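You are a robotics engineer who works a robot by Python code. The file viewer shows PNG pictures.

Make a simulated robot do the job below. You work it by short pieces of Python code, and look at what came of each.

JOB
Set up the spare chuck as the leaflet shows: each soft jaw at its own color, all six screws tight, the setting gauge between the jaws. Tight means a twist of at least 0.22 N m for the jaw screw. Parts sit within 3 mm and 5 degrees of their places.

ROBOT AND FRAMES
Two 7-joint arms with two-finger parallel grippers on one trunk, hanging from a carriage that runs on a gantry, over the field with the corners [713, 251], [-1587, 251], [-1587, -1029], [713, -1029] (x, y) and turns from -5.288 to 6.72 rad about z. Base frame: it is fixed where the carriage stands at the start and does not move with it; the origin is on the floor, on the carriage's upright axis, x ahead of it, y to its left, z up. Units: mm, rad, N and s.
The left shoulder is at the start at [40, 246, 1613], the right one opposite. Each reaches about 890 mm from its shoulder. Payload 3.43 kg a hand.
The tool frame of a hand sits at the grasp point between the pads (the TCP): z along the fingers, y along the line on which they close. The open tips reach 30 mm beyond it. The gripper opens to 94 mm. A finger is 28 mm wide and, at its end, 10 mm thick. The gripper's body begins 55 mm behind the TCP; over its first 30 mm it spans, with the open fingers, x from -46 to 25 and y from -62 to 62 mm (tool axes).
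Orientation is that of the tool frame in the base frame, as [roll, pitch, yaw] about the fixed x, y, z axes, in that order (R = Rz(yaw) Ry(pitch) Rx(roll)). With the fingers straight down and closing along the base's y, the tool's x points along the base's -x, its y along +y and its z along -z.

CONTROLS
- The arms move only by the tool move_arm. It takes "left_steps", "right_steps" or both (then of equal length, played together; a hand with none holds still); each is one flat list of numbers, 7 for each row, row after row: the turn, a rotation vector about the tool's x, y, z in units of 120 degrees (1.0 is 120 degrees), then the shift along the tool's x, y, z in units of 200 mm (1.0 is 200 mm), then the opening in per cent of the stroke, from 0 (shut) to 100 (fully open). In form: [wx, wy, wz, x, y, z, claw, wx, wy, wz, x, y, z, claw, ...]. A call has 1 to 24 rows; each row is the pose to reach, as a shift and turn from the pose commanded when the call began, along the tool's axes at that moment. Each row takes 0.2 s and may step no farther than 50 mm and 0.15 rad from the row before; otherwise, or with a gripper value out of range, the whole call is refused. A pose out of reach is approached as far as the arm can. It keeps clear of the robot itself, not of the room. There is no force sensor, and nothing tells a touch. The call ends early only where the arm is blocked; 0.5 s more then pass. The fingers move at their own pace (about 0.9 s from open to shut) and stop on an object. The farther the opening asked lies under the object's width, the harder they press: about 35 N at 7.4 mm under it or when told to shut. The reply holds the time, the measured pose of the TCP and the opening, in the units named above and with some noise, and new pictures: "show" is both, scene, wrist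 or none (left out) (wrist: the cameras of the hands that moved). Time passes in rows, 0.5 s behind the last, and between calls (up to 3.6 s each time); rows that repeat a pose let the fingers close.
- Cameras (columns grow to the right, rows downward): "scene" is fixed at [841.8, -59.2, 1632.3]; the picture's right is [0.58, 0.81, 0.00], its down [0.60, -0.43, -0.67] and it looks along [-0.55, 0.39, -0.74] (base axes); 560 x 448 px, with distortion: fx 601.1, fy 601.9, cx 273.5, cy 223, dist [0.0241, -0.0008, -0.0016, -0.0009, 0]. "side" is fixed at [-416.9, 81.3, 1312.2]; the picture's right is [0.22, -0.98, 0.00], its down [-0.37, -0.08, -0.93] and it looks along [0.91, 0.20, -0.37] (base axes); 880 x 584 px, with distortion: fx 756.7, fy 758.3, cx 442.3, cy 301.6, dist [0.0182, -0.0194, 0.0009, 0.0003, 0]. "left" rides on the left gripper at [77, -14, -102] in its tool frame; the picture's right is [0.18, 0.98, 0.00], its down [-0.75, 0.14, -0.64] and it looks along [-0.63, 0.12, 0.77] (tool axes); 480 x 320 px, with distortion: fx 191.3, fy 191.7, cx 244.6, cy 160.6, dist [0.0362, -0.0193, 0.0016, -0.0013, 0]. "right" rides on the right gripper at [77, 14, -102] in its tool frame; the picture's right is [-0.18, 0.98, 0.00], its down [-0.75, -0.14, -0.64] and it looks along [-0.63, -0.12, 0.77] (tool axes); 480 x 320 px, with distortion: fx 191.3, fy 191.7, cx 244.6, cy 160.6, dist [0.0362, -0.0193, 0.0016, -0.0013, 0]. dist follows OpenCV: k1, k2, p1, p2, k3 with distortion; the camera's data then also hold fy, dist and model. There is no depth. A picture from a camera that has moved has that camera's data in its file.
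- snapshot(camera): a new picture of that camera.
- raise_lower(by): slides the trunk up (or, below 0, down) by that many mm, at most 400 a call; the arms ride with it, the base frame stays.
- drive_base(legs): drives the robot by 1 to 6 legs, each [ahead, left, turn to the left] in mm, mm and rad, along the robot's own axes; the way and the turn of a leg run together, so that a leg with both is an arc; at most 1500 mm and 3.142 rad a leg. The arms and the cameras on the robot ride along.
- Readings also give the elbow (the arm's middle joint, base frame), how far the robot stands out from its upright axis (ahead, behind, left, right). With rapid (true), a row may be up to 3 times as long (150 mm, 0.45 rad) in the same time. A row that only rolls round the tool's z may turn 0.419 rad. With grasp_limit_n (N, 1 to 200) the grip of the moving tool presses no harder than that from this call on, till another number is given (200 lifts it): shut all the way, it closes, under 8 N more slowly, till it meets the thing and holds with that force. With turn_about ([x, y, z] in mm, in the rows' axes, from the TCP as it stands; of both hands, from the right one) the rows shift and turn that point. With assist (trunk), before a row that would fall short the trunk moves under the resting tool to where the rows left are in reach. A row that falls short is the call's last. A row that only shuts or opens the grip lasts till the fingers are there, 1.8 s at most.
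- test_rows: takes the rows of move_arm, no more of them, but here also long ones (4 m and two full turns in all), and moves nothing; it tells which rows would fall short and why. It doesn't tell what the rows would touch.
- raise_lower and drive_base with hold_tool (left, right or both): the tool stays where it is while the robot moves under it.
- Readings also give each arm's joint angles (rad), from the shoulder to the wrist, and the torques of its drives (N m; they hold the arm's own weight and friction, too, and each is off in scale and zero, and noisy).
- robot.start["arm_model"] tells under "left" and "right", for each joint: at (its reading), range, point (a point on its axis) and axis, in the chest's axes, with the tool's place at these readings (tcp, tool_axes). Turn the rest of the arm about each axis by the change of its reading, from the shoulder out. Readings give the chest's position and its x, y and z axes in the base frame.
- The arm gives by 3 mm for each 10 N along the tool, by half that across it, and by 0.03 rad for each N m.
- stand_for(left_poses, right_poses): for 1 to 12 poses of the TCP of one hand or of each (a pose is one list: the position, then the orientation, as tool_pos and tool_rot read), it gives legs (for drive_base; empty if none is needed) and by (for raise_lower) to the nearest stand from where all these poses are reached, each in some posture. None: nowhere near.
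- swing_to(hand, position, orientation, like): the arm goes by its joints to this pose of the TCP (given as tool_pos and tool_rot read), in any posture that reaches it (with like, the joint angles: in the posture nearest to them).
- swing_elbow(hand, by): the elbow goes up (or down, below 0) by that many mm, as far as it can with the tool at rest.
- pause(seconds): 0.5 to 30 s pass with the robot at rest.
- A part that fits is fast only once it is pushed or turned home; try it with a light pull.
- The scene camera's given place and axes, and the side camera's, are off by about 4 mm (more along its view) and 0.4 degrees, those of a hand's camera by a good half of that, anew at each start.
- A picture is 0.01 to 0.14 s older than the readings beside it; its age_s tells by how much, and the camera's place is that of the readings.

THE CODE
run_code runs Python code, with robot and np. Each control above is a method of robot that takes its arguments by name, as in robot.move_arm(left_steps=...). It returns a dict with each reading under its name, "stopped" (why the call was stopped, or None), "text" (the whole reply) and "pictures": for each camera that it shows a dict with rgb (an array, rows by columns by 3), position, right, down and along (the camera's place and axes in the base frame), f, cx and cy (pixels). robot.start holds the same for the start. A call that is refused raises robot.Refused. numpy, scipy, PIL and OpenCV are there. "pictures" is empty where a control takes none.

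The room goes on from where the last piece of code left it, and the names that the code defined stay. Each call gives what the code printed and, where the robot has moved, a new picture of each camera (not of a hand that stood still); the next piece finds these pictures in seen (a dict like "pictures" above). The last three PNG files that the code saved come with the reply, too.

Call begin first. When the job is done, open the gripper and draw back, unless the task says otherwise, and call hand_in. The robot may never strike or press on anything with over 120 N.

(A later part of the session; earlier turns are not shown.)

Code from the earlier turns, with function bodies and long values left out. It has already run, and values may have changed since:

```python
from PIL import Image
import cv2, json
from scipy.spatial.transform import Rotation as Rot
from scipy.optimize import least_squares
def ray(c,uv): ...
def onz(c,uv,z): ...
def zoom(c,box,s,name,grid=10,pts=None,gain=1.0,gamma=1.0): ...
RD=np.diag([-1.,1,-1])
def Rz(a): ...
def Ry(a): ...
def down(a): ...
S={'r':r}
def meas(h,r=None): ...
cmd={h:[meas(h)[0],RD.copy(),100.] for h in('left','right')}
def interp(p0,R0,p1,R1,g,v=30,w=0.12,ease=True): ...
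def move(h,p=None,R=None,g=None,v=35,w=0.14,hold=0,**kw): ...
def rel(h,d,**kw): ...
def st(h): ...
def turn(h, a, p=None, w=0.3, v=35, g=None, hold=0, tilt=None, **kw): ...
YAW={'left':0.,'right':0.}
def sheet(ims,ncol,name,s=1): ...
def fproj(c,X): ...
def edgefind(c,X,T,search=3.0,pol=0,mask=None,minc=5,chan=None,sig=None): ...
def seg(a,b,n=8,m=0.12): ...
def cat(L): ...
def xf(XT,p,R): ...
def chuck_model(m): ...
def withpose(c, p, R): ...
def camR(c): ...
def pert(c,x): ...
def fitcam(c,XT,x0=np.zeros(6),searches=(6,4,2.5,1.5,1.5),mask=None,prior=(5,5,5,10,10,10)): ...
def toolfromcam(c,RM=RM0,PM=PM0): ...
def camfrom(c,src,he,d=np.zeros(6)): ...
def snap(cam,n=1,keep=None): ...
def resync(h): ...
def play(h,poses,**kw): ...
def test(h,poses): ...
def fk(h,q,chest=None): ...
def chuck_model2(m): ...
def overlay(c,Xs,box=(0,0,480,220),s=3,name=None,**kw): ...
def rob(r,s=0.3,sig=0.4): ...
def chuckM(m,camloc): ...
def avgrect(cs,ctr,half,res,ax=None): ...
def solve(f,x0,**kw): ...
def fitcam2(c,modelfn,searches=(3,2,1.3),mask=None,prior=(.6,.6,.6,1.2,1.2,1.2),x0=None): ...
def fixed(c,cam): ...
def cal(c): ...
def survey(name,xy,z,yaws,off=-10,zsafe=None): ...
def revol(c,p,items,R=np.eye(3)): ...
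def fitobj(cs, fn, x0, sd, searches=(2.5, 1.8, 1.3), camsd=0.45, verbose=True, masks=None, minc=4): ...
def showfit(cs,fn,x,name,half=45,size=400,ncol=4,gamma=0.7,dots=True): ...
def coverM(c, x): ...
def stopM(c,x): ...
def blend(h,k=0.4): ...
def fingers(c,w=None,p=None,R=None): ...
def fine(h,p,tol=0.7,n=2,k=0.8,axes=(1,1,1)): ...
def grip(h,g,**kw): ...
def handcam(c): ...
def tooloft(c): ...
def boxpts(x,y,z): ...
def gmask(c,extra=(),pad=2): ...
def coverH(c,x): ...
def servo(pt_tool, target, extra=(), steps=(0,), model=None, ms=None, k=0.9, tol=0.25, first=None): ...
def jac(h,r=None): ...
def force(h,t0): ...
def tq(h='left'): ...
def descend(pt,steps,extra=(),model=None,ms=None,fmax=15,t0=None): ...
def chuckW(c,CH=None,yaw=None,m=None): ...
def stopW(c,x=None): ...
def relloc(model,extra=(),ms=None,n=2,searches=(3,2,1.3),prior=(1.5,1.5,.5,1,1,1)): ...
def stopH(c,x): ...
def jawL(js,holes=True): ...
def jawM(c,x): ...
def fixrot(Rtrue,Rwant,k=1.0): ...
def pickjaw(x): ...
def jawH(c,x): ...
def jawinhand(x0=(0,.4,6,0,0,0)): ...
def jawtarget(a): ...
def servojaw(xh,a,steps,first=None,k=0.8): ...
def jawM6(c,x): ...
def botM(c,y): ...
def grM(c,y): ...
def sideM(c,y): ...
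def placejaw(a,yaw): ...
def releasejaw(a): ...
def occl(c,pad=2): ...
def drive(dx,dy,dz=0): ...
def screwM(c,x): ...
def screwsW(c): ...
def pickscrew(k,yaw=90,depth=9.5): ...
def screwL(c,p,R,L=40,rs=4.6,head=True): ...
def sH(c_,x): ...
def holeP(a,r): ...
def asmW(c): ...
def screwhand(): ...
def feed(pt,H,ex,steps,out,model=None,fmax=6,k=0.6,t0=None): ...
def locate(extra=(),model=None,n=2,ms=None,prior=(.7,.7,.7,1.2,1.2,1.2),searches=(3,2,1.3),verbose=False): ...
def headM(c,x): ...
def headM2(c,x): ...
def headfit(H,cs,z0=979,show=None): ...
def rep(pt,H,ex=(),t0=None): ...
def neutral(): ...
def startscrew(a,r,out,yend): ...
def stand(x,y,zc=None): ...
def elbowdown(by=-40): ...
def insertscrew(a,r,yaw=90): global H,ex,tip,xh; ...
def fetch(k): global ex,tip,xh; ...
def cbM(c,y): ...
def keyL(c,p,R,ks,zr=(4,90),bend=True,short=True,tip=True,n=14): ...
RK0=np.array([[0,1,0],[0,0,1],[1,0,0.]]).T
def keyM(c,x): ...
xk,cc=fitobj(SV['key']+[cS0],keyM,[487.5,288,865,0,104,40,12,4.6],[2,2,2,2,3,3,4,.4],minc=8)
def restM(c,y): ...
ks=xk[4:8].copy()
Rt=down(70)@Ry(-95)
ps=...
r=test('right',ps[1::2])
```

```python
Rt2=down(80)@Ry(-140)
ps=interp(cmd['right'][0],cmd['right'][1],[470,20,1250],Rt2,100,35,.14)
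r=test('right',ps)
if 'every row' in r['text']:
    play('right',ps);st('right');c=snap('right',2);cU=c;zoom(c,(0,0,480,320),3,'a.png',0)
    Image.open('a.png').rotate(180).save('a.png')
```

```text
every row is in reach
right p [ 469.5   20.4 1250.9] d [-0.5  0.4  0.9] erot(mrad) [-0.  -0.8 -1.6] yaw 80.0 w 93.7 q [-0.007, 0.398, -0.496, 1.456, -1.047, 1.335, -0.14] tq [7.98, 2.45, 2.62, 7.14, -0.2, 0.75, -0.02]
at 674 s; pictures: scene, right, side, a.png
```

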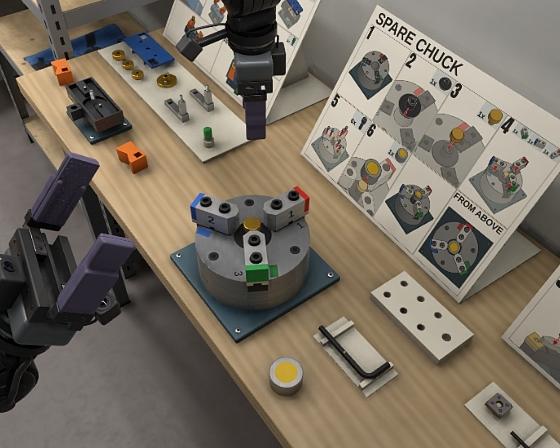

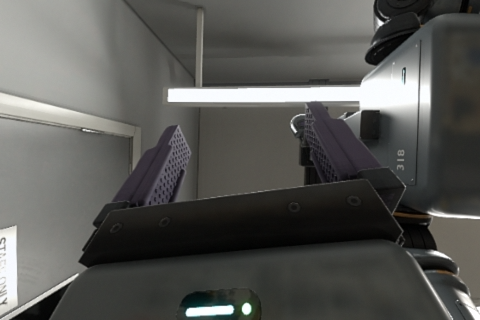

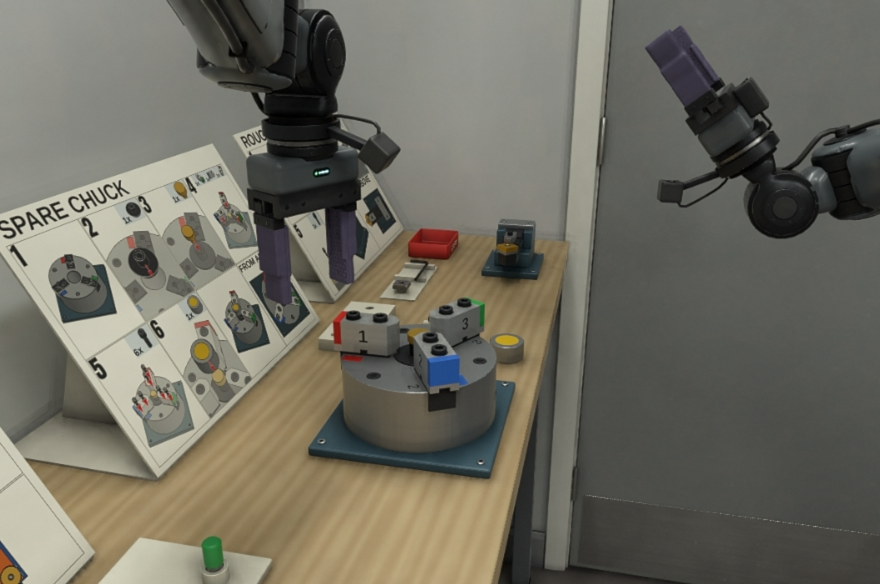

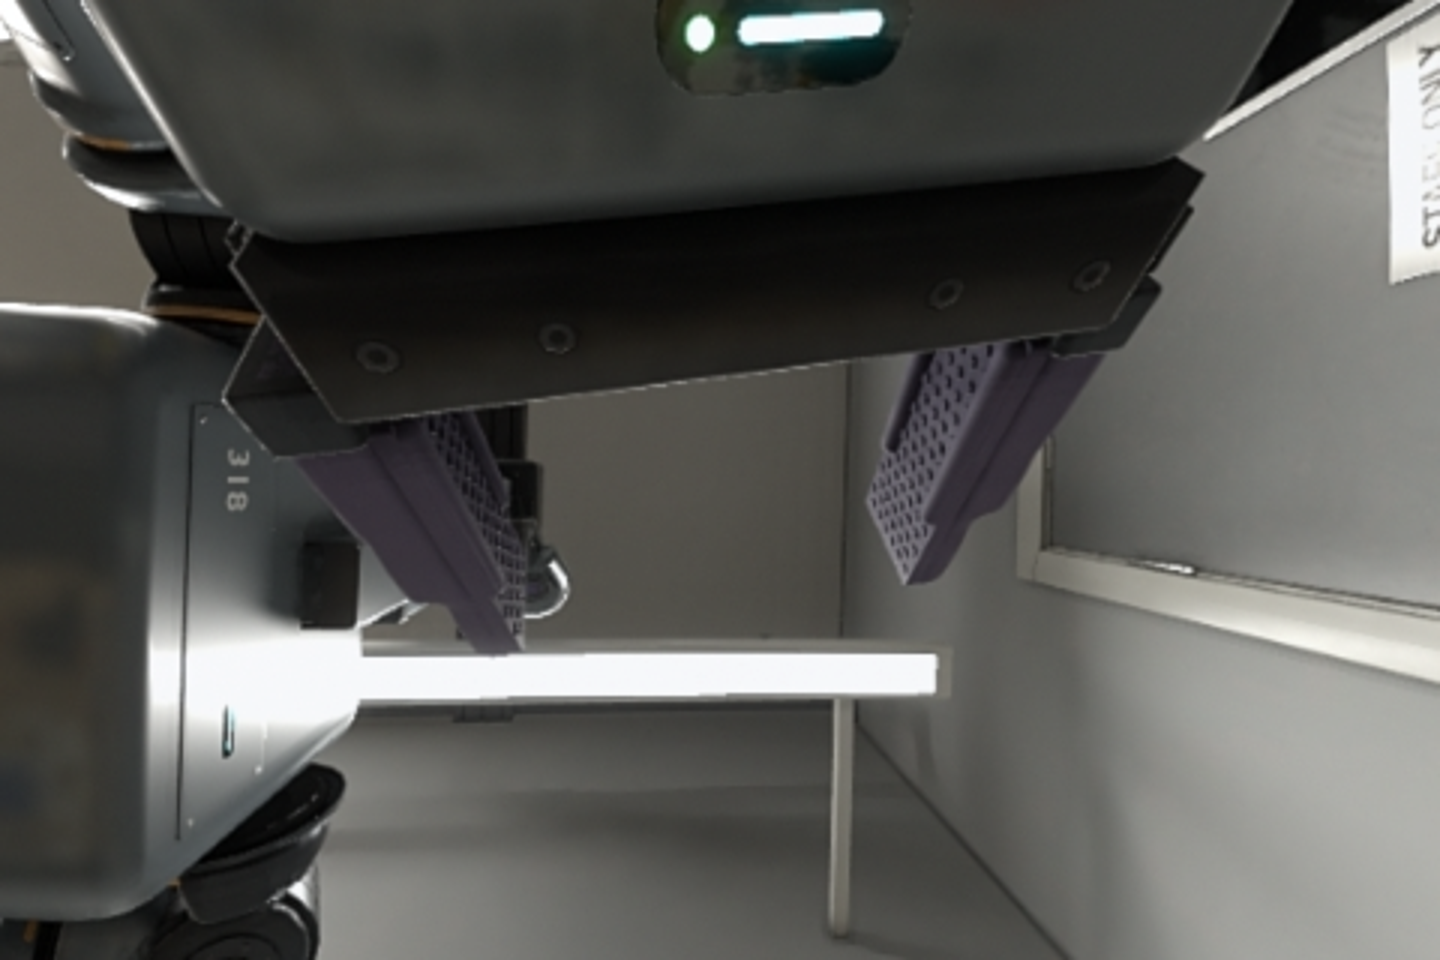

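```python
print(cU['position'])
for ywall in(700,740):
    d=ray(cU,(200,9))[0];X=cU['position']+d*(ywall-cU['position'][1])/d[1];print('bracket at wall',X)
    for uv in[(165,104),(165,87),(340,105),(340,85)]: print('  lamp',onz(cU,uv,X[2]-20))
move('right',[470,0,1130],down(60)@Ry(-70));move('right',[470,-60,1080],down(0));st('right')
```

```text
[ 452.7   16.6 1123. ]
bracket at wall [ 782.4   700.   1995.26]
  lamp [ 932.66  258.28 1975.26]
  lamp [ 934.33  336.76 1975.26]
  lamp [ 155.13  253.26 1975.26]
  lamp [ 158.44  336.52 1975.26]
bracket at wall [ 801.7   740.   2046.32]
  lamp [ 961.42  272.76 2026.32]
  lamp [ 963.18  355.94 2026.32]
  lamp [ 137.3   267.44 2026.32]
  lamp [ 140.82  355.69 2026.32]
right p [ 470.9  -60.2 1081.7] d [ 0.9 -0.2  1.7] erot(mrad) [0.6 6.  0.4] yaw 0.0 w 93.7 q [-0.232, -0.183, 0.024, 1.972, -0.822, -1.808, 0.742] tq [5.48, -3.2, -2.08, 8.14, 0.0, -0.09, -0.01]
at 681 s; pictures: scene, right, side
```

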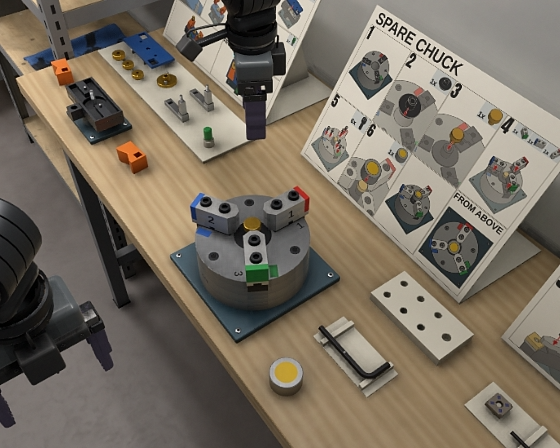

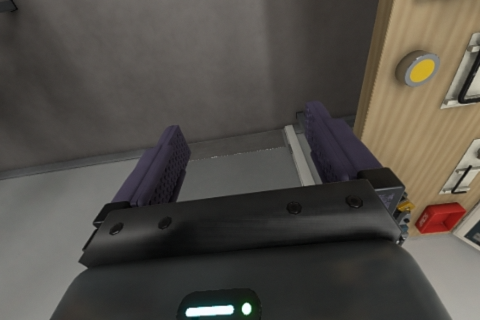

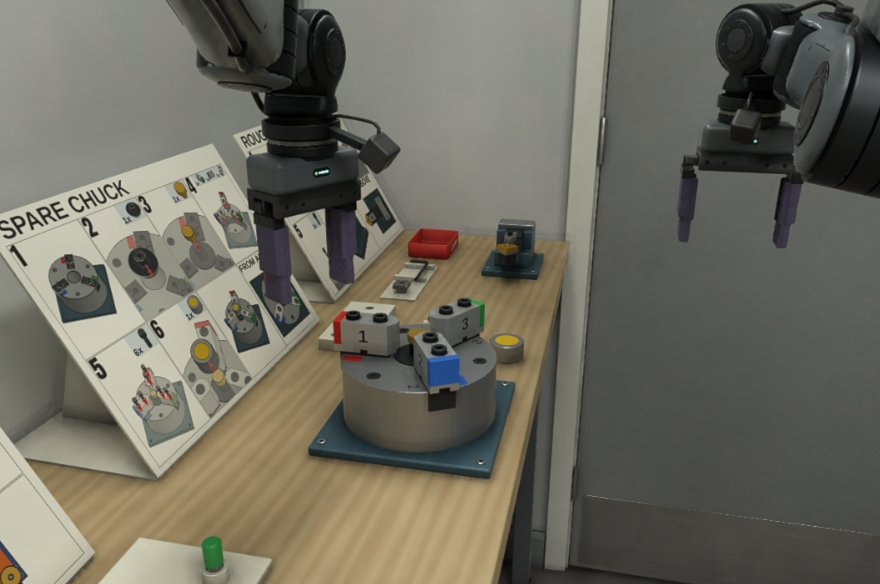

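```python
def standh(x,y,hdeg):
    r=S['r'];x0,y0,h0=r['robot x, y, heading'];d=Rz(-np.degrees(h0))@[x-x0,y-y0,0];legs=[]
    if np.hypot(d[0],d[1])>3: legs.append([float(d[0]),float(d[1]),0.])
    dh=np.radians(hdeg)-h0
    if abs(dh)>0.01: legs.append([0.,0.,float(dh)])
    old={h:meas(h) for h in cmd}
    r=robot.drive_base(legs=legs);S['r']=r
    if r['stopped']: print('BASE',r['stopped'])
    for h in cmd:
        p,R=meas(h);dR=R@old[h][1].T;cmd[h][0]=p+dR@(cmd[h][0]-old[h][0]);cmd[h][1]=dR@cmd[h][1];YAW[h]+=np.degrees(r['robot x, y, heading'][2]-h0)
    print(r['robot x, y, heading'],r['chest position'])
    if r['stopped']: raise RuntimeError('base stopped')
YAW['right']=0.;YAW['left']=60.
standh(335,45,52);st('left');st('right');print(YAW)
ps=interp(cmd['right'][0],cmd['right'][1],[528,288.5,1000],down(0),40,45,.14)
test('right',ps+[(np.array([528,288.5,z]),down(0),40) for z in(960,920,887)]);
```

```text
BASE stopped in leg 2: the robot was blocked (the scanner: something stands in the base's way); the commanded pose is now the measured one
[328.5, 42.4, 0.85] [333.5, 45.6, 1568.7]
Traceback (most recent call last):
  File "code69", line 15, in <module>
    standh(335,45,52);st('left');st('right');print(YAW)
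    ~~~~~~^^^^^^^^^^^
  File "code69", line 13, in standh
    if r['stopped']: raise RuntimeError('base stopped')
                     ^^^^^^^^^^^^^^^^^^^^^^^^^^^^^^^^^^
RuntimeError: base stopped
at 689 s; pictures: scene, right, left, side
```

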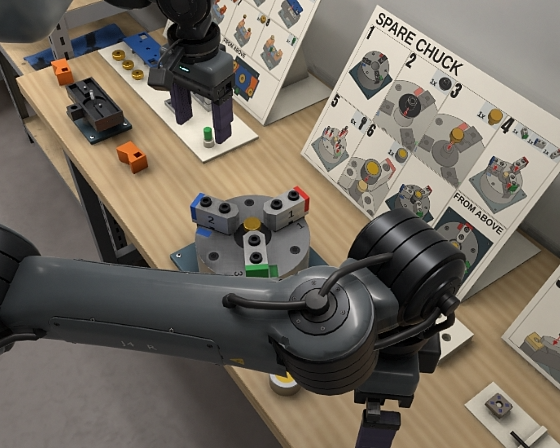

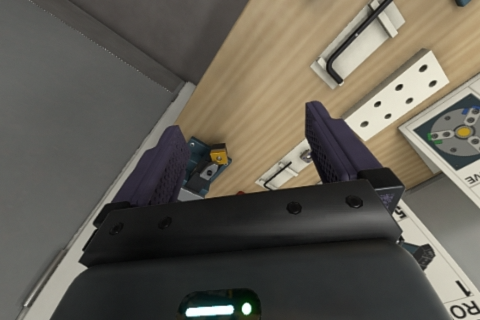

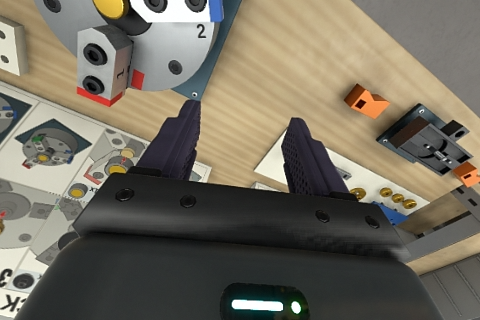

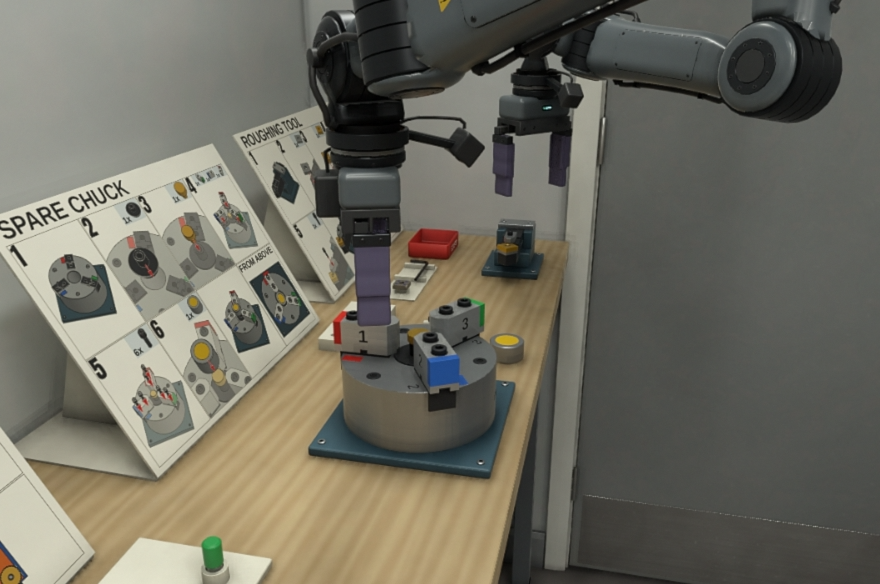

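```python
for h in cmd: resync(h)
standh(335,8,np.degrees(S['r']['robot x, y, heading'][2]));st('left');st('right');print(YAW)
ps=interp(cmd['right'][0],cmd['right'][1],[528,288.5,1000],down(0),40,45,.14)
test('right',ps+[(np.array([528,288.5,z]),down(0),40) for z in(960,920,887)]);
```

```text
[341.5, 12.9, 0.848] [339.4, 10.6, 1569.1]
left p [ 202.4  248.2 1077. ] d [0. 0. 0.] erot(mrad) [-0. -0.  0.] yaw 108.7 w 65.7 q [-1.091, -0.178, 0.195, 2.416, -0.351, -1.306, 1.14] tq [-6.75, 0.59, -0.03, 7.77, 0.08, 0.07, -0.09]
right p [ 677.1  157.4 1080.1] d [0. 0. 0.] erot(mrad) [-0.  0.  0.] yaw 48.7 w 93.7 q [-0.234, -0.185, 0.026, 1.974, -0.824, -1.808, 0.738] tq [5.26, -3.24, -2.13, 7.92, -0.04, -0.01, -0.01]
{'left': np.float64(108.47222946806764), 'right': np.float64(48.47222946806764)}
every row is in reach
at 690 s; pictures: scene, right, left, side
```

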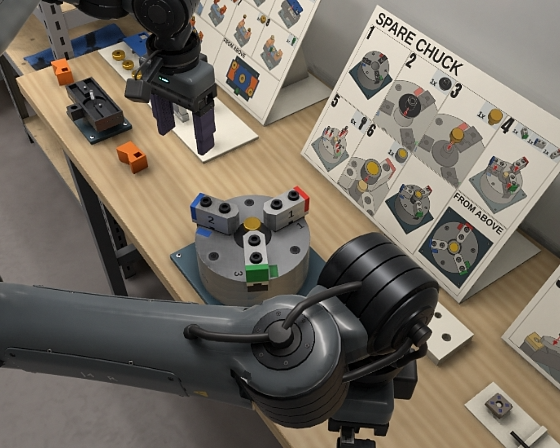

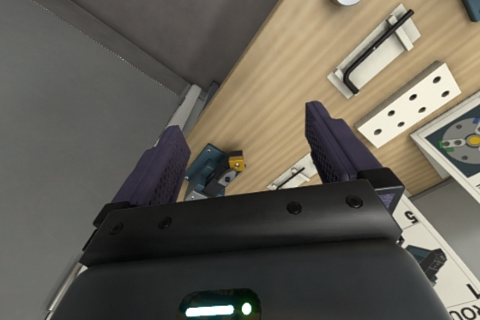

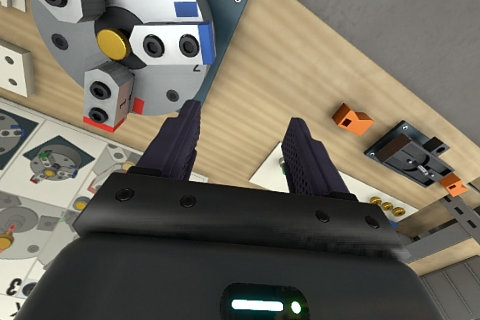

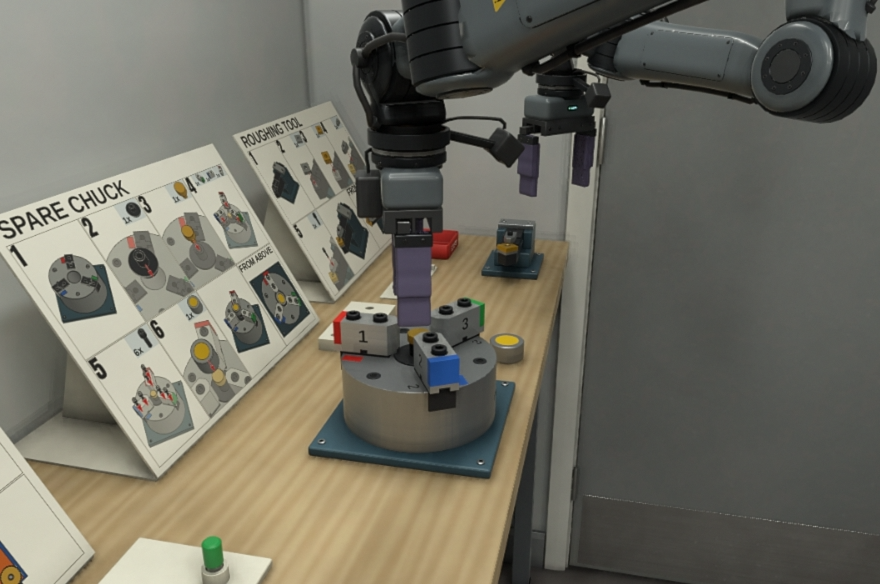

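```python
play('right',ps+[ps[-1]]);YAW['right']=0.;st('right')
RV=[]
c=snap('right',2);RV.append(c)
RMr=c['tR'].T@camR(c);PMr=np.array([77,14,-102.]);her=np.zeros(6)
def calr(c,her_=None):
    h_=her if her_ is None else her_
    return withpose(c,c['tp']+c['tR']@(PMr+h_[:3]),c['tR']@Rot.from_rotvec(h_[3:]/1000).as_matrix()@RMr)
move('right',[528,288.5,940],v=20,hold=1);st('right');RV.append(snap('right',2))
turn('right',35,p=[528,288.5,960]);RV.append(snap('right',2))
turn('right',80);RV.append(snap('right',2))
turn('right',0,p=[528,288.5,925],hold=1);RV.append(snap('right',2));st('right')
RMr=Rot.from_matrix([c['tR'].T@camR(c) for c in RV]).mean().as_matrix()
showfit([calr(c) for c in RV],keyM,xk,'a.png',70,500,3,gamma=.6)
```

```text
right p [ 527.5  290.1 1001.1] d [-0.5  1.6  1.1] erot(mrad) [-1.6  3.  -2.6] yaw -0.1 w 37.2 q [0.056, -0.042, -0.737, 1.468, -0.244, -1.538, 1.834] tq [8.06, -7.49, -0.24, 8.24, -0.03, -0.03, 0.05]
right p [527.3 287.9 941.5] d [-0.7 -0.6  1.5] erot(mrad) [-1.6  3.  -2.6] yaw -0.1 w 37.2 q [0.112, -0.037, -0.787, 1.258, -0.264, -1.358, 1.895] tq [8.39, -8.16, 0.38, 8.54, -0.1, 0.08, -0.02]
right p [527.7 290.  926.4] d [-0.3  1.5  1.4] erot(mrad) [-2.6  6.   1.6] yaw 0.1 w 37.2 q [0.12, -0.049, -0.792, 1.196, -0.22, -1.311, 1.852] tq [7.79, -7.55, 0.54, 7.75, -0.01, -0.07, 0.04]
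at 701 s; pictures: scene, right, side, a.png
```

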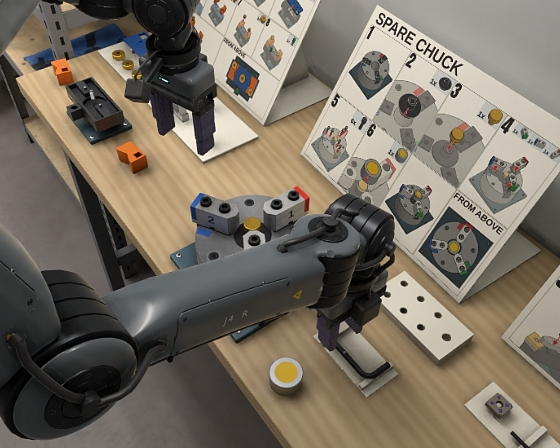

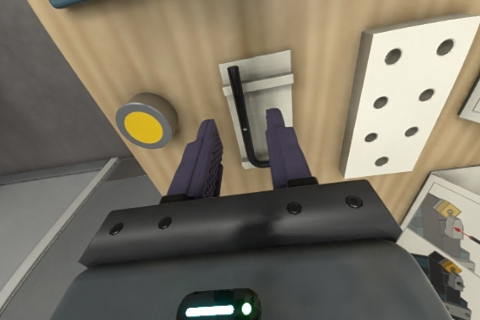

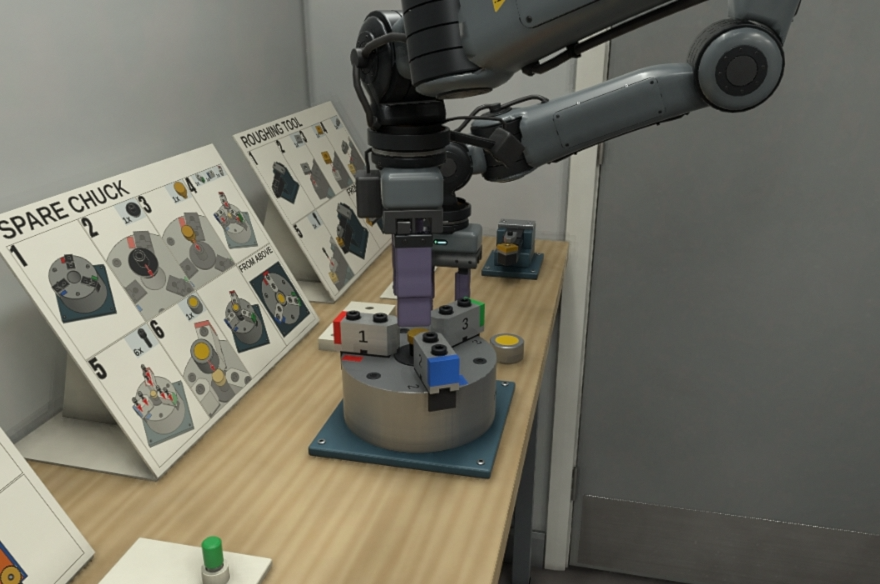

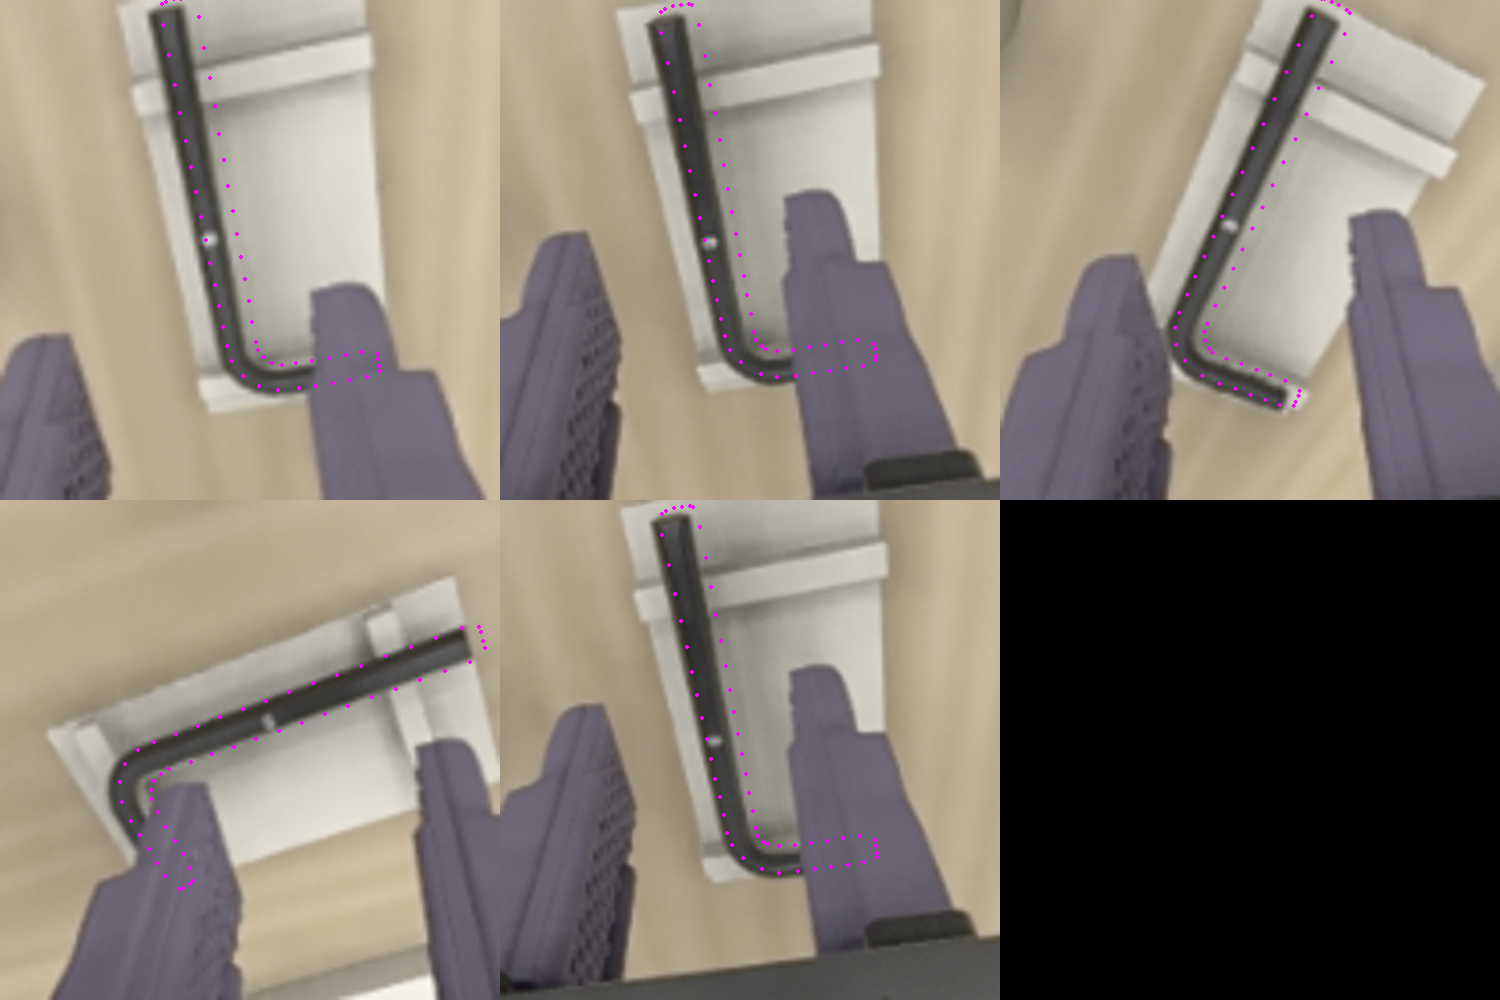

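```python
def handcamR(c): return withpose(c,PMr+her[:3],Rot.from_rotvec(her[3:]/1000).as_matrix()@RMr)
def gmaskR(c,pad=2):
    hc=handcamR(c);m=np.zeros((320,480),np.uint8);w=c['w']/2
    cv2.fillPoly(m,[np.array([(0,320),(75,260),(100,205),(372,175),(405,185),(412,250),(470,320)])],1)
    for s in(1,-1):
        for b in(boxpts((-14,14),(s*w,s*(w+10.5)),(30,0)),boxpts((-16,16),(s*w,s*(w+15)),(8,-45)),boxpts((-18,18),(s*w,s*(w+17)),(-38,-55))):
            cv2.fillConvexPoly(m,cv2.convexHull(np.round(fproj(hc,b)).astype(np.int32)),1)
    return cv2.dilate(m,np.ones((2*pad+1,2*pad+1),np.uint8))>0
y=np.r_[-1.5,2.5,0,0,0,0,0,0,0];her=y[:6]
def kR(c,y): 
    c1=calr(c,y[:6]);return dict(c1,position=c1['position']+y[6:9])
for s in(3,2,1.5):
    obs=[edgefind(kR(c,y),*keyM(kR(c,y),xk),s,mask=gmaskR(c,3),minc=10) for c in RV];Xs=[keyM(kR(c,y),xk)[0] for c in RV]
    f=lambda y:np.r_[np.concatenate([rob(((fproj(kR(c,y),X[ok])-q[ok])*n[ok]).sum(1),.6,1.) for c,X,(q,n,ok,b) in zip(RV,Xs,obs)]),y/[2.5,2.5,2.5,4,4,4,1,1,1]]
    y=least_squares(f,y).x;her=y[:6];print(y)
offR=y[6:9].copy()
c=RV[-1];cS=cal(snap('scene',3))
showfit([kR(c,y),cS],lambda c_,x:cat([keyM(c_,xk),fingers(c,p=c['tp']+offR)]),None,'a.png',65,750,2,gamma=.6)
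```

```text
[-0.06  1.37  0.43 -4.64  0.83 -1.25 -0.91  0.26 -0.06]
[ 0.09  1.21  0.66 -4.73 -0.   -1.44 -1.02  0.37 -0.1 ]
[ 0.09  1.21  0.67 -4.73  0.02 -1.5  -1.02  0.37 -0.1 ]
at 701 s; pictures: a.png
```

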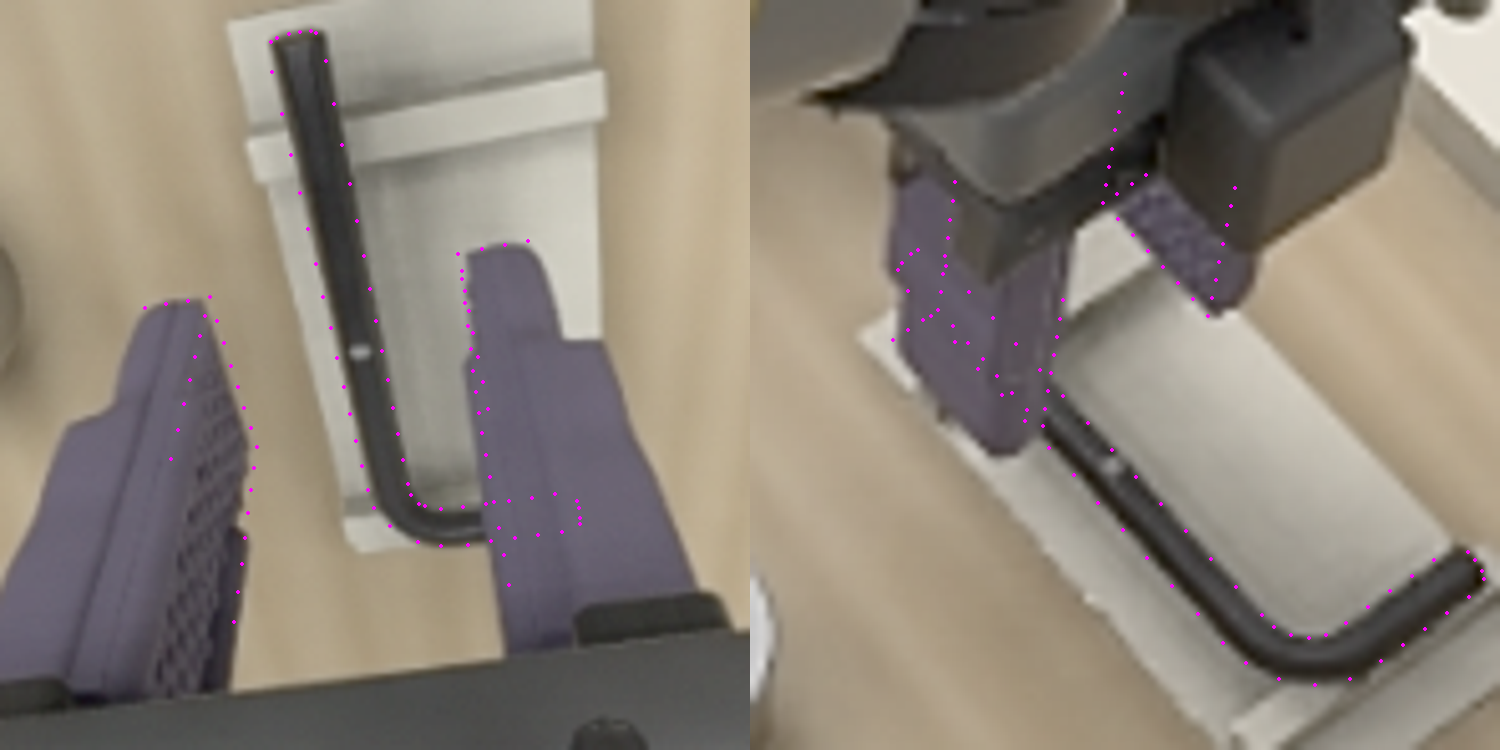

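```python
blend('right',.6)
tg=np.array([529.5,288.1,887.5])
move('right',tg+[0,0,14],down(0),g=30,v=10,hold=1);fine('right',tg+[0,0,14],tol=.8,k=.6);st('right')
rel('right',[0,0,-8],v=5,hold=1);fine('right',tg+[0,0,6],tol=.8,k=.6,n=1);rel('right',[0,0,tg[2]-meas('right')[0][2]],v=4,hold=1);st('right')
p,R,_=cmd['right'];play('right',[(p,R,g) for g in(24,19,15,13,11,9,7,4,0,0,0)]);st('right')
PICK=meas('right')
rel('right',[0,0,10],v=4,hold=1);st('right')
rel('right',[0,0,30],v=10,hold=1)
def keyHR(c,x): return keyL(c,x[:3],Rot.from_rotvec(np.radians(x[3:6])).as_matrix()@RD@RK0,ks)
c=snap('right',3);x0=np.r_[PICK[1].T@(xk[:3]-PICK[0]-offR),0,0,0];print(x0)
xkr,_=fitobj([handcamR(c)],keyHR,x0,[1,1,1,5,1,1],masks=[gmaskR(c,1)],camsd=1e-3,minc=8)
cS=cal(snap('scene',3))
Rk=c['tR']@Rot.from_rotvec(np.radians(xkr[3:6])).as_matrix()@RD@RK0;pk=c['tp']+offR+c['tR']@xkr[:3]
showfit([kR(c,y),cS],lambda c_,x:keyL(c_,pk,Rk,ks),None,'a.png',65,750,2,gamma=.6)
```

```text
right p [530.  288.4 901.7] d [0.5 0.3 0.2] erot(mrad) [ 3.6 -0.  -0.6] yaw -0.0 w 28.5 q [0.145, -0.061, -0.813, 1.094, -0.19, -1.229, 1.845] tq [8.59, -7.47, 0.14, 7.76, -0.07, -0.11, 0.02]
right p [528.  289.  888.7] d [-1.38  0.42  0.8 ] erot(mrad) [ 3.6 -0.  -1.6] yaw -0.1 w 28.5 q [0.162, -0.077, -0.824, 1.025, -0.175, -1.182, 1.838] tq [8.84, -7.99, -0.13, 7.83, -0.03, -0.01, -0.03]
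right p [527.9 289.3 888.7] d [-1.48  0.72  0.8 ] erot(mrad) [ 5.6 -2.  -0.6] yaw -0.0 w 7.7 q [0.162, -0.077, -0.826, 1.025, -0.175, -1.18, 1.836] tq [8.49, -7.19, 0.31, 6.81, 0.0, 0.14, 0.01]
right p [529.4 287.3 898.6] d [ 0.02 -1.28  0.7 ] erot(mrad) [ 5.6 -0.  -1.6] yaw -0.1 w 7.7 q [0.147, -0.063, -0.817, 1.079, -0.18, -1.215, 1.836] tq [9.1, -8.36, 0.17, 7.66, -0.05, 0.03, -0.01]
[39.06 -1.37 24.26  0.    0.    0.  ]
fit [39.51 -0.25 24.2  -0.9  -0.28  0.01] +- [0.27 0.18 0.89 2.48 0.83 0.2 ] res 0.05 n [15]
at 710 s; pictures: scene, right, side, a.png
```

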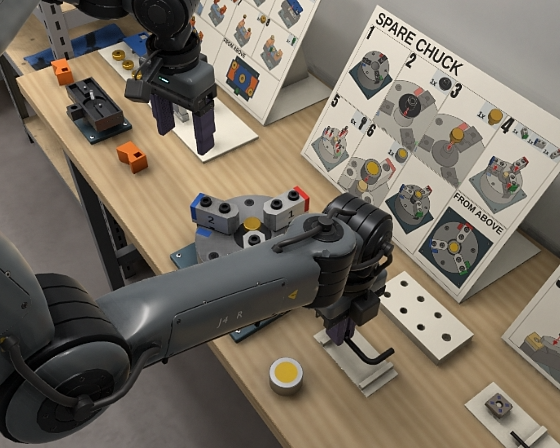

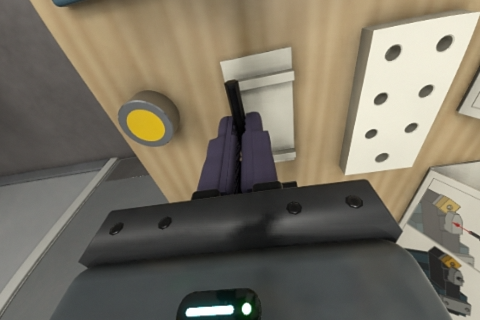

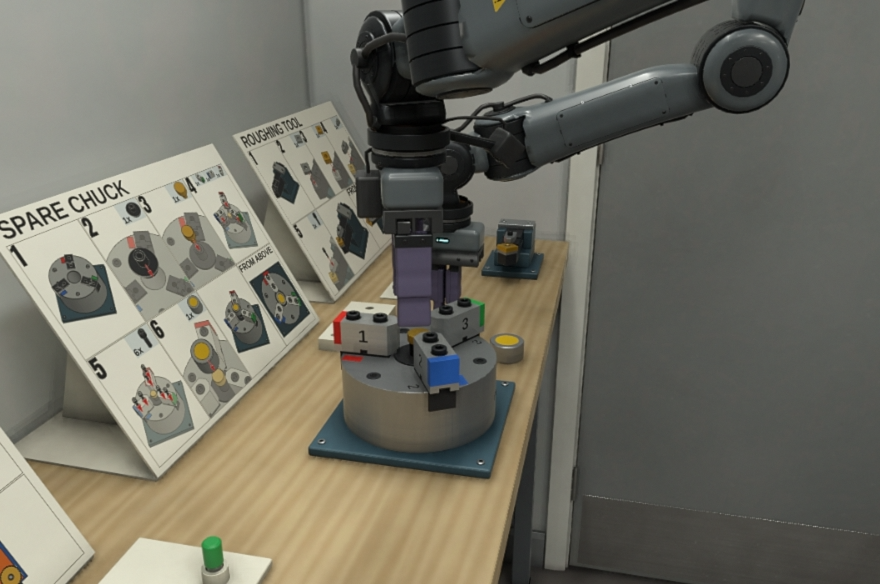

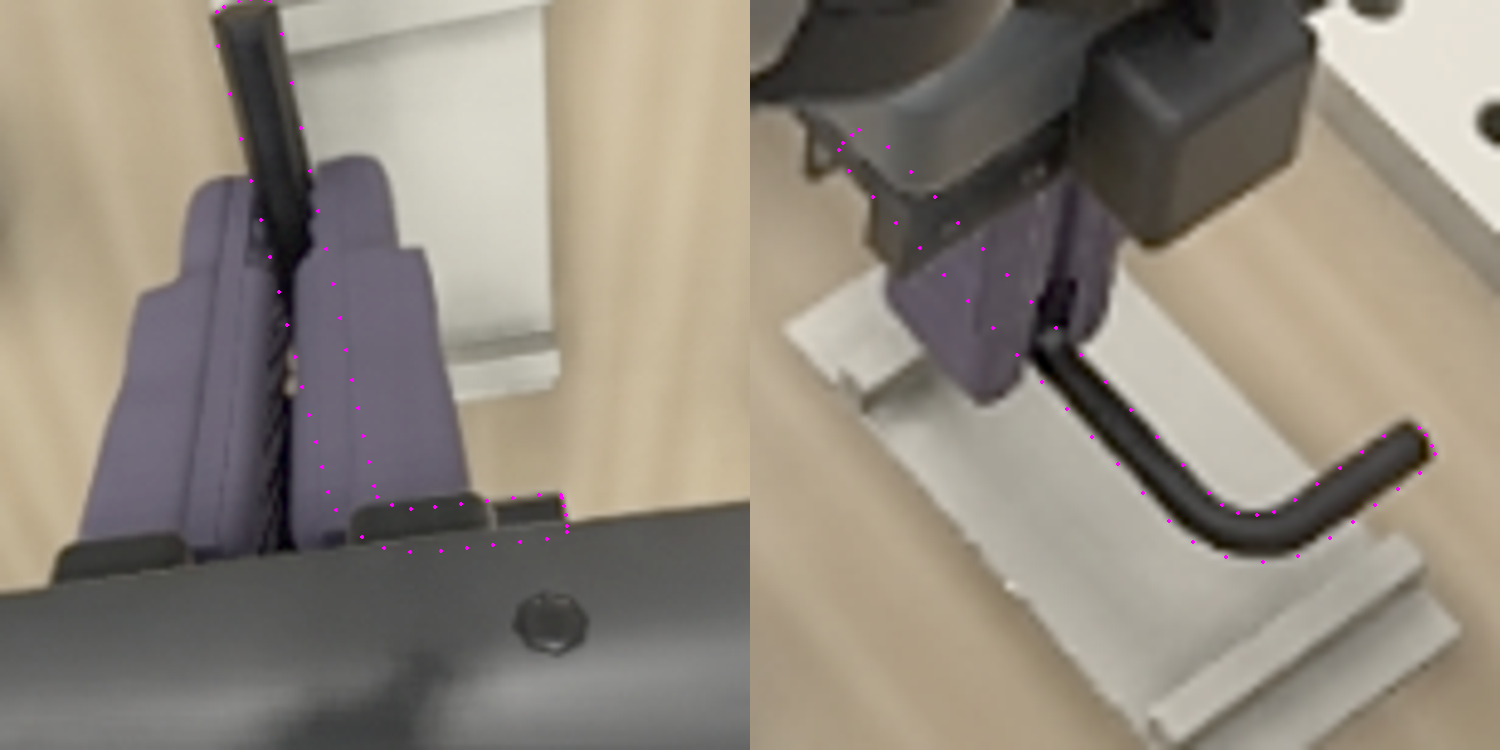

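```python
RH=down(75)@Ry(-90);KH=np.array([550,290,1010.]);PH=KH-RH@[0,0,24.2]
move('right',[540,280,1020],v=25);turn('right',75,w=.2)
drive(0,0,30)
ps=interp(cmd['right'][0],cmd['right'][1],PH,RH,0,30,.12)
r=test('right',ps)
if 'every row' in r['text']: play('right',ps+[ps[-1]]);st('right')
resync('left')
ps=interp(cmd['left'][0],cmd['left'][1],[400,270,1140],down(150),40,40,.14)+interp([400,270,1140],down(150),[550,290,1140],down(165),40,40,.14)
test('left',ps+[(np.array([550,290,z]),down(165),40) for z in(1100,1064)]);
```

```text
[341.5, 12.9, 0.848] [340.8, 11.6, 1598.3] [-753.0, 28.0]
every row is in reach
right p [ 543.5  266.2 1010.7] d [-0.24 -0.42  0.7 ] erot(mrad) [-0.6 -2.7  1. ] yaw 75.2 w 7.7 q [0.15, 0.066, -1.806, 0.717, 1.337, 0.108, 0.951] tq [4.07, -4.07, 0.38, 4.53, 1.65, 0.55, 0.0]
every row is in reach
at 719 s; pictures: scene, right, left, side
```

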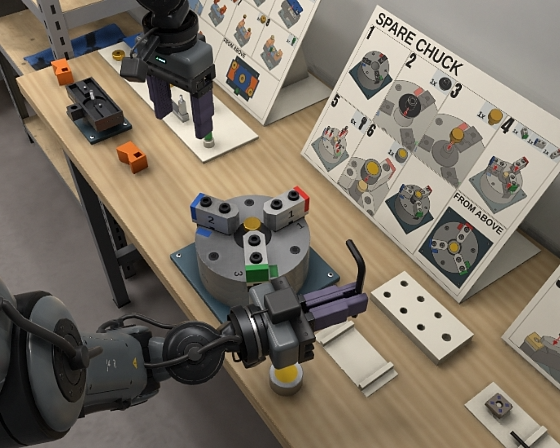

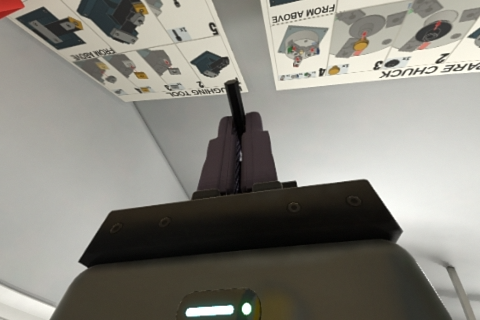

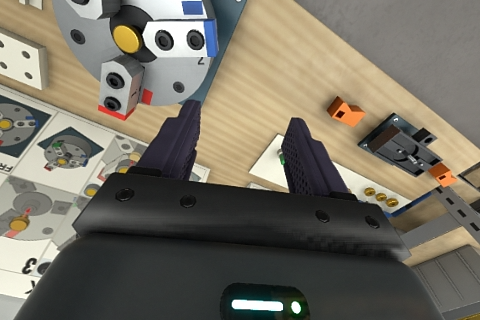

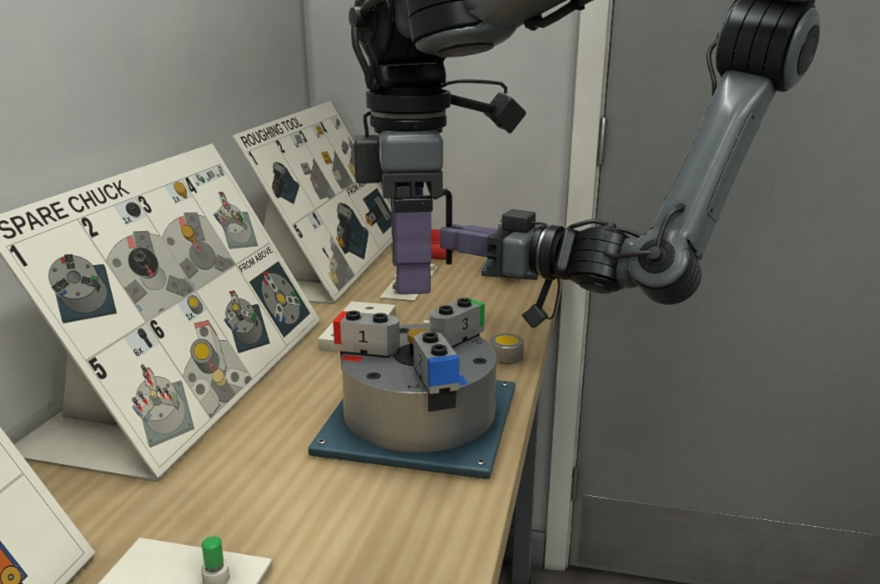

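```python
play('left',ps+[ps[-1]]);YAW['left']=165.;st('left');blend('left',.6)
move('left',[550,290,1125],down(165),hold=1);st('left')
pr,Rr=meas('right');Rk=Rr@RD@RK0;pk=pr+offR+Rr@xkr[:3];print(pk,Rk)
def keyW(c,x,zr=(58,90),tip=False):
    R=Rot.from_rotvec(np.radians(x[3:6])).as_matrix()@Rk
    L=[keyL(c,x[:3]-R@[0,0,80],R,ks,zr=zr,tip=False,n=7)]
    if c['cam']=='side': L.append(keyL(c,x[:3]-R@[0,0,80],R,ks,zr=(3,20),bend=False,short=False,n=4))
    return cat(L)
c=cal(snap('left',3));cS,cD=cal(snap('scene',4)),cal(snap('side',4))
x0=np.r_[pk+Rk@[0,0,80],0,0,0]
xw,cc=fitobj([c,cS,cD],keyW,x0,[2,2,2,.5,.7,3],masks=[gmask(c),None,None],minc=6,camsd=.5)
showfit(cc,keyW,xw,'a.png',60,560,3,gamma=.6)
```

```text
left p [ 550.5  290.5 1138.8] d [ 0.5  0.5 -1.2] erot(mrad) [-1.4  8.7 -0.2] yaw 165.0 w 37.5 q [-0.005, 0.028, -0.646, 1.871, 0.068, -1.859, 2.611] tq [7.59, -5.28, 0.15, 8.65, -0.05, 0.18, -0.19]
left p [ 550.3  290.1 1125.4] d [0.3 0.1 0.4] erot(mrad) [ 1.  -6.5 -0.2] yaw 165.0 w 37.5 q [-0.019, 0.035, -0.646, 1.85, 0.072, -1.806, 2.606] tq [7.74, -6.05, 0.06, 8.71, -0.05, 0.02, -0.13]
[549.49 289.74 971.08] [[-0.97 -0.26 -0.  ]
 [ 0.26 -0.97  0.  ]
 [-0.    0.    1.  ]]
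fit [ 549.27  288.05 1049.59   -0.2    -0.52   -0.14] +- [0.45 0.32 0.45 0.2  0.3  0.38] res 0.17 n [35, 22, 49]
at 723 s; pictures: scene, right, left, side, a.png
```

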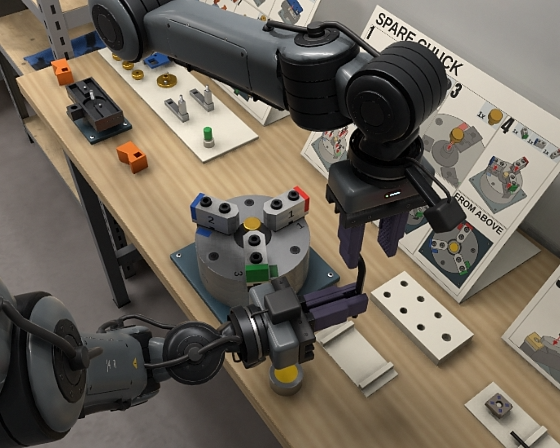

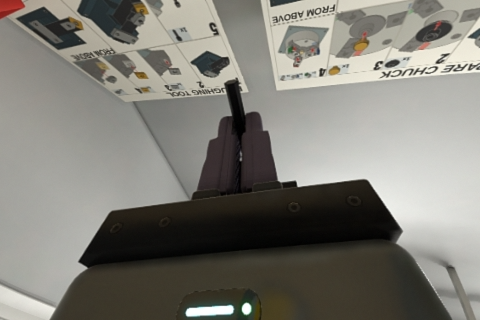

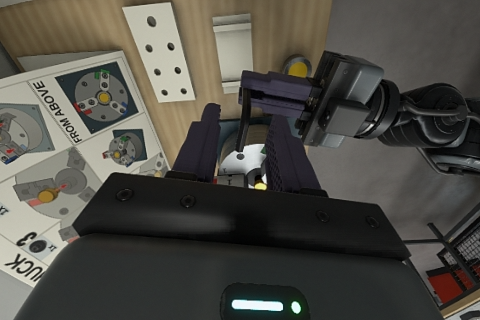

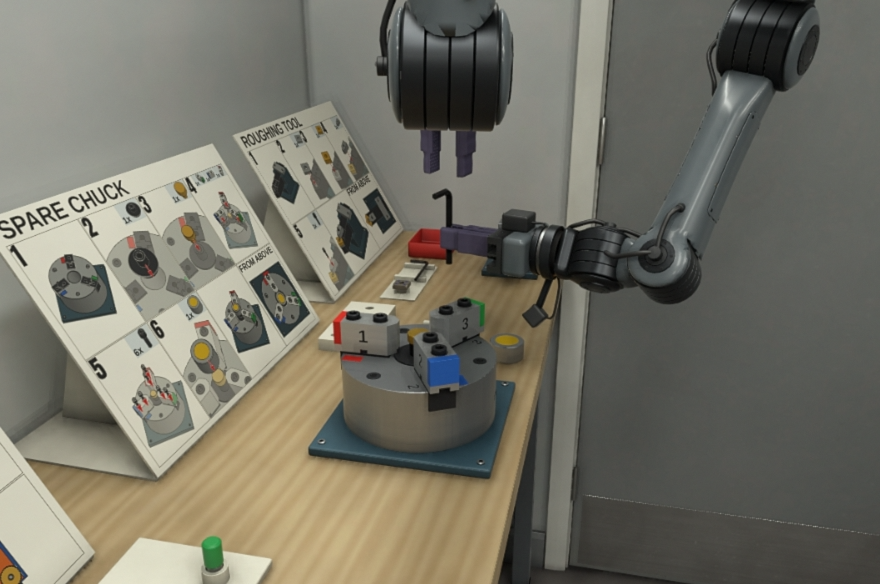

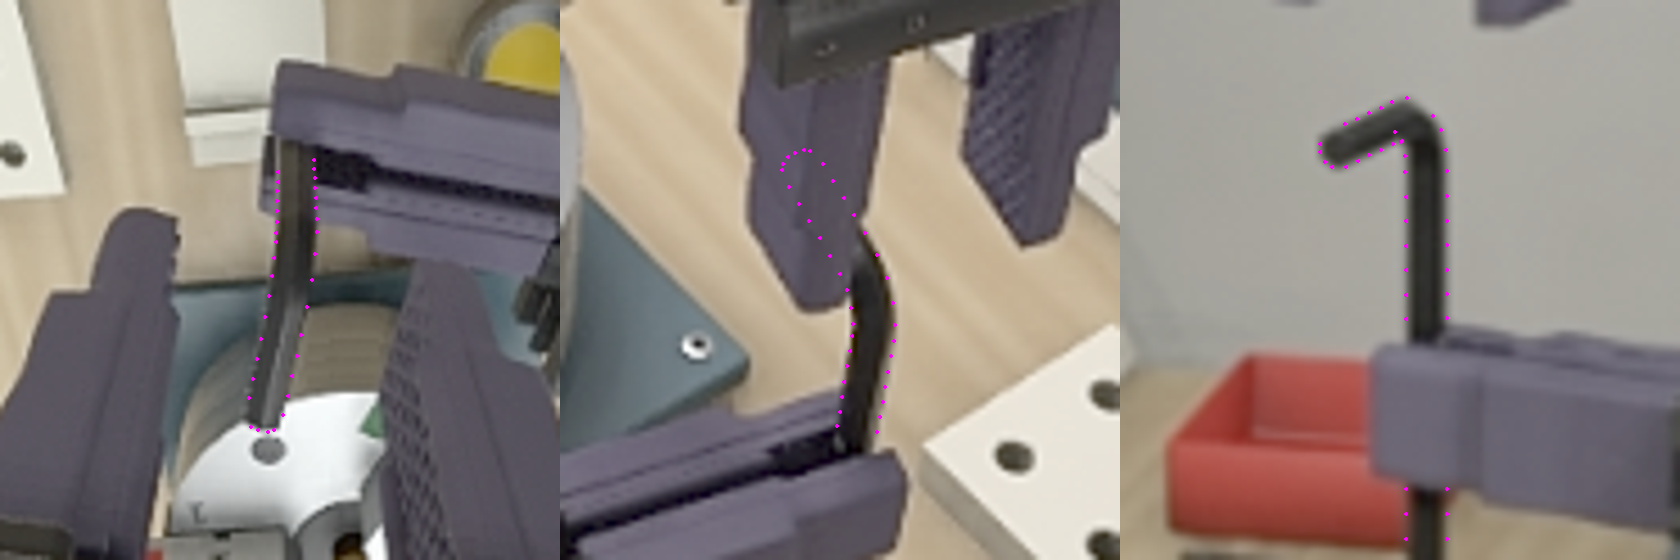

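```python
kmodel=lambda c:keyW(c,xw)
ptk=np.array([4,.3,14.])
tgt=xw[:3].copy()
out=locate((),kmodel,prior=(1,1,.7,1.2,1.2,1.2),verbose=True)
for z in(1100,1080,1070,1064):
    out=servo(ptk,tgt,(),(z-out[1][2],),model=kmodel,first=out,k=.7)
st('left')
cS,cD=cal(snap('scene',3)),cal(snap('side',3))
showfit([out[0],cS,cD],lambda c_,x:cat([keyW(c_,xw),fingers(out[0],p=out[1],R=out[2])]),None,'a.png',60,560,3,gamma=.6)
```

```text
locate: true-meas [-0.68  0.33  0.32] [ 0.18  0.23 -0.04] n 36 res 0.14
point [ 550.6   288.51 1085.07] off [1.33 0.46] true-cmd [-0.33  0.57 -0.24] tilt [ 1.32 -6.98 -0.2 ]
  locate: true-meas [0.22 1.19 0.17] [ 0.56 -0.04 -0.07] n 31 res 0.20
point [ 549.1   288.38 1065.19] off [-0.17  0.33] true-cmd [-0.89  0.75 -1.07] tilt [ 1.51 -6.5  -0.27]
  locate: true-meas [-0.1   0.22  0.37] [0.33 0.08 0.14] n 30 res 0.23
point [ 550.28  287.91 1057.6 ] off [ 1.01 -0.14] true-cmd [0.17 0.51 0.51] tilt [ 1.29 -6.38 -0.05]
  locate: true-meas [0.37 1.26 0.07] [ 0.48 -0.1  -0.22] n 27 res 0.19
point [ 549.25  287.95 1048.69] off [-0.02 -0.1 ] true-cmd [-0.16  0.45 -0.82] tilt [ 1.43 -6.57 -0.41]
left p [ 545.   288.  1062.6] d [-0.53 -0.8  -0.89] erot(mrad) [ 1.  -6.5 -0.2] yaw 165.0 w 37.5 q [-0.045, 0.04, -0.641, 1.702, 0.089, -1.635, 2.583] tq [7.05, -5.01, -0.04, 8.54, 0.0, 0.16, -0.16]
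at 729 s; pictures: scene, right, left, side, a.png
```

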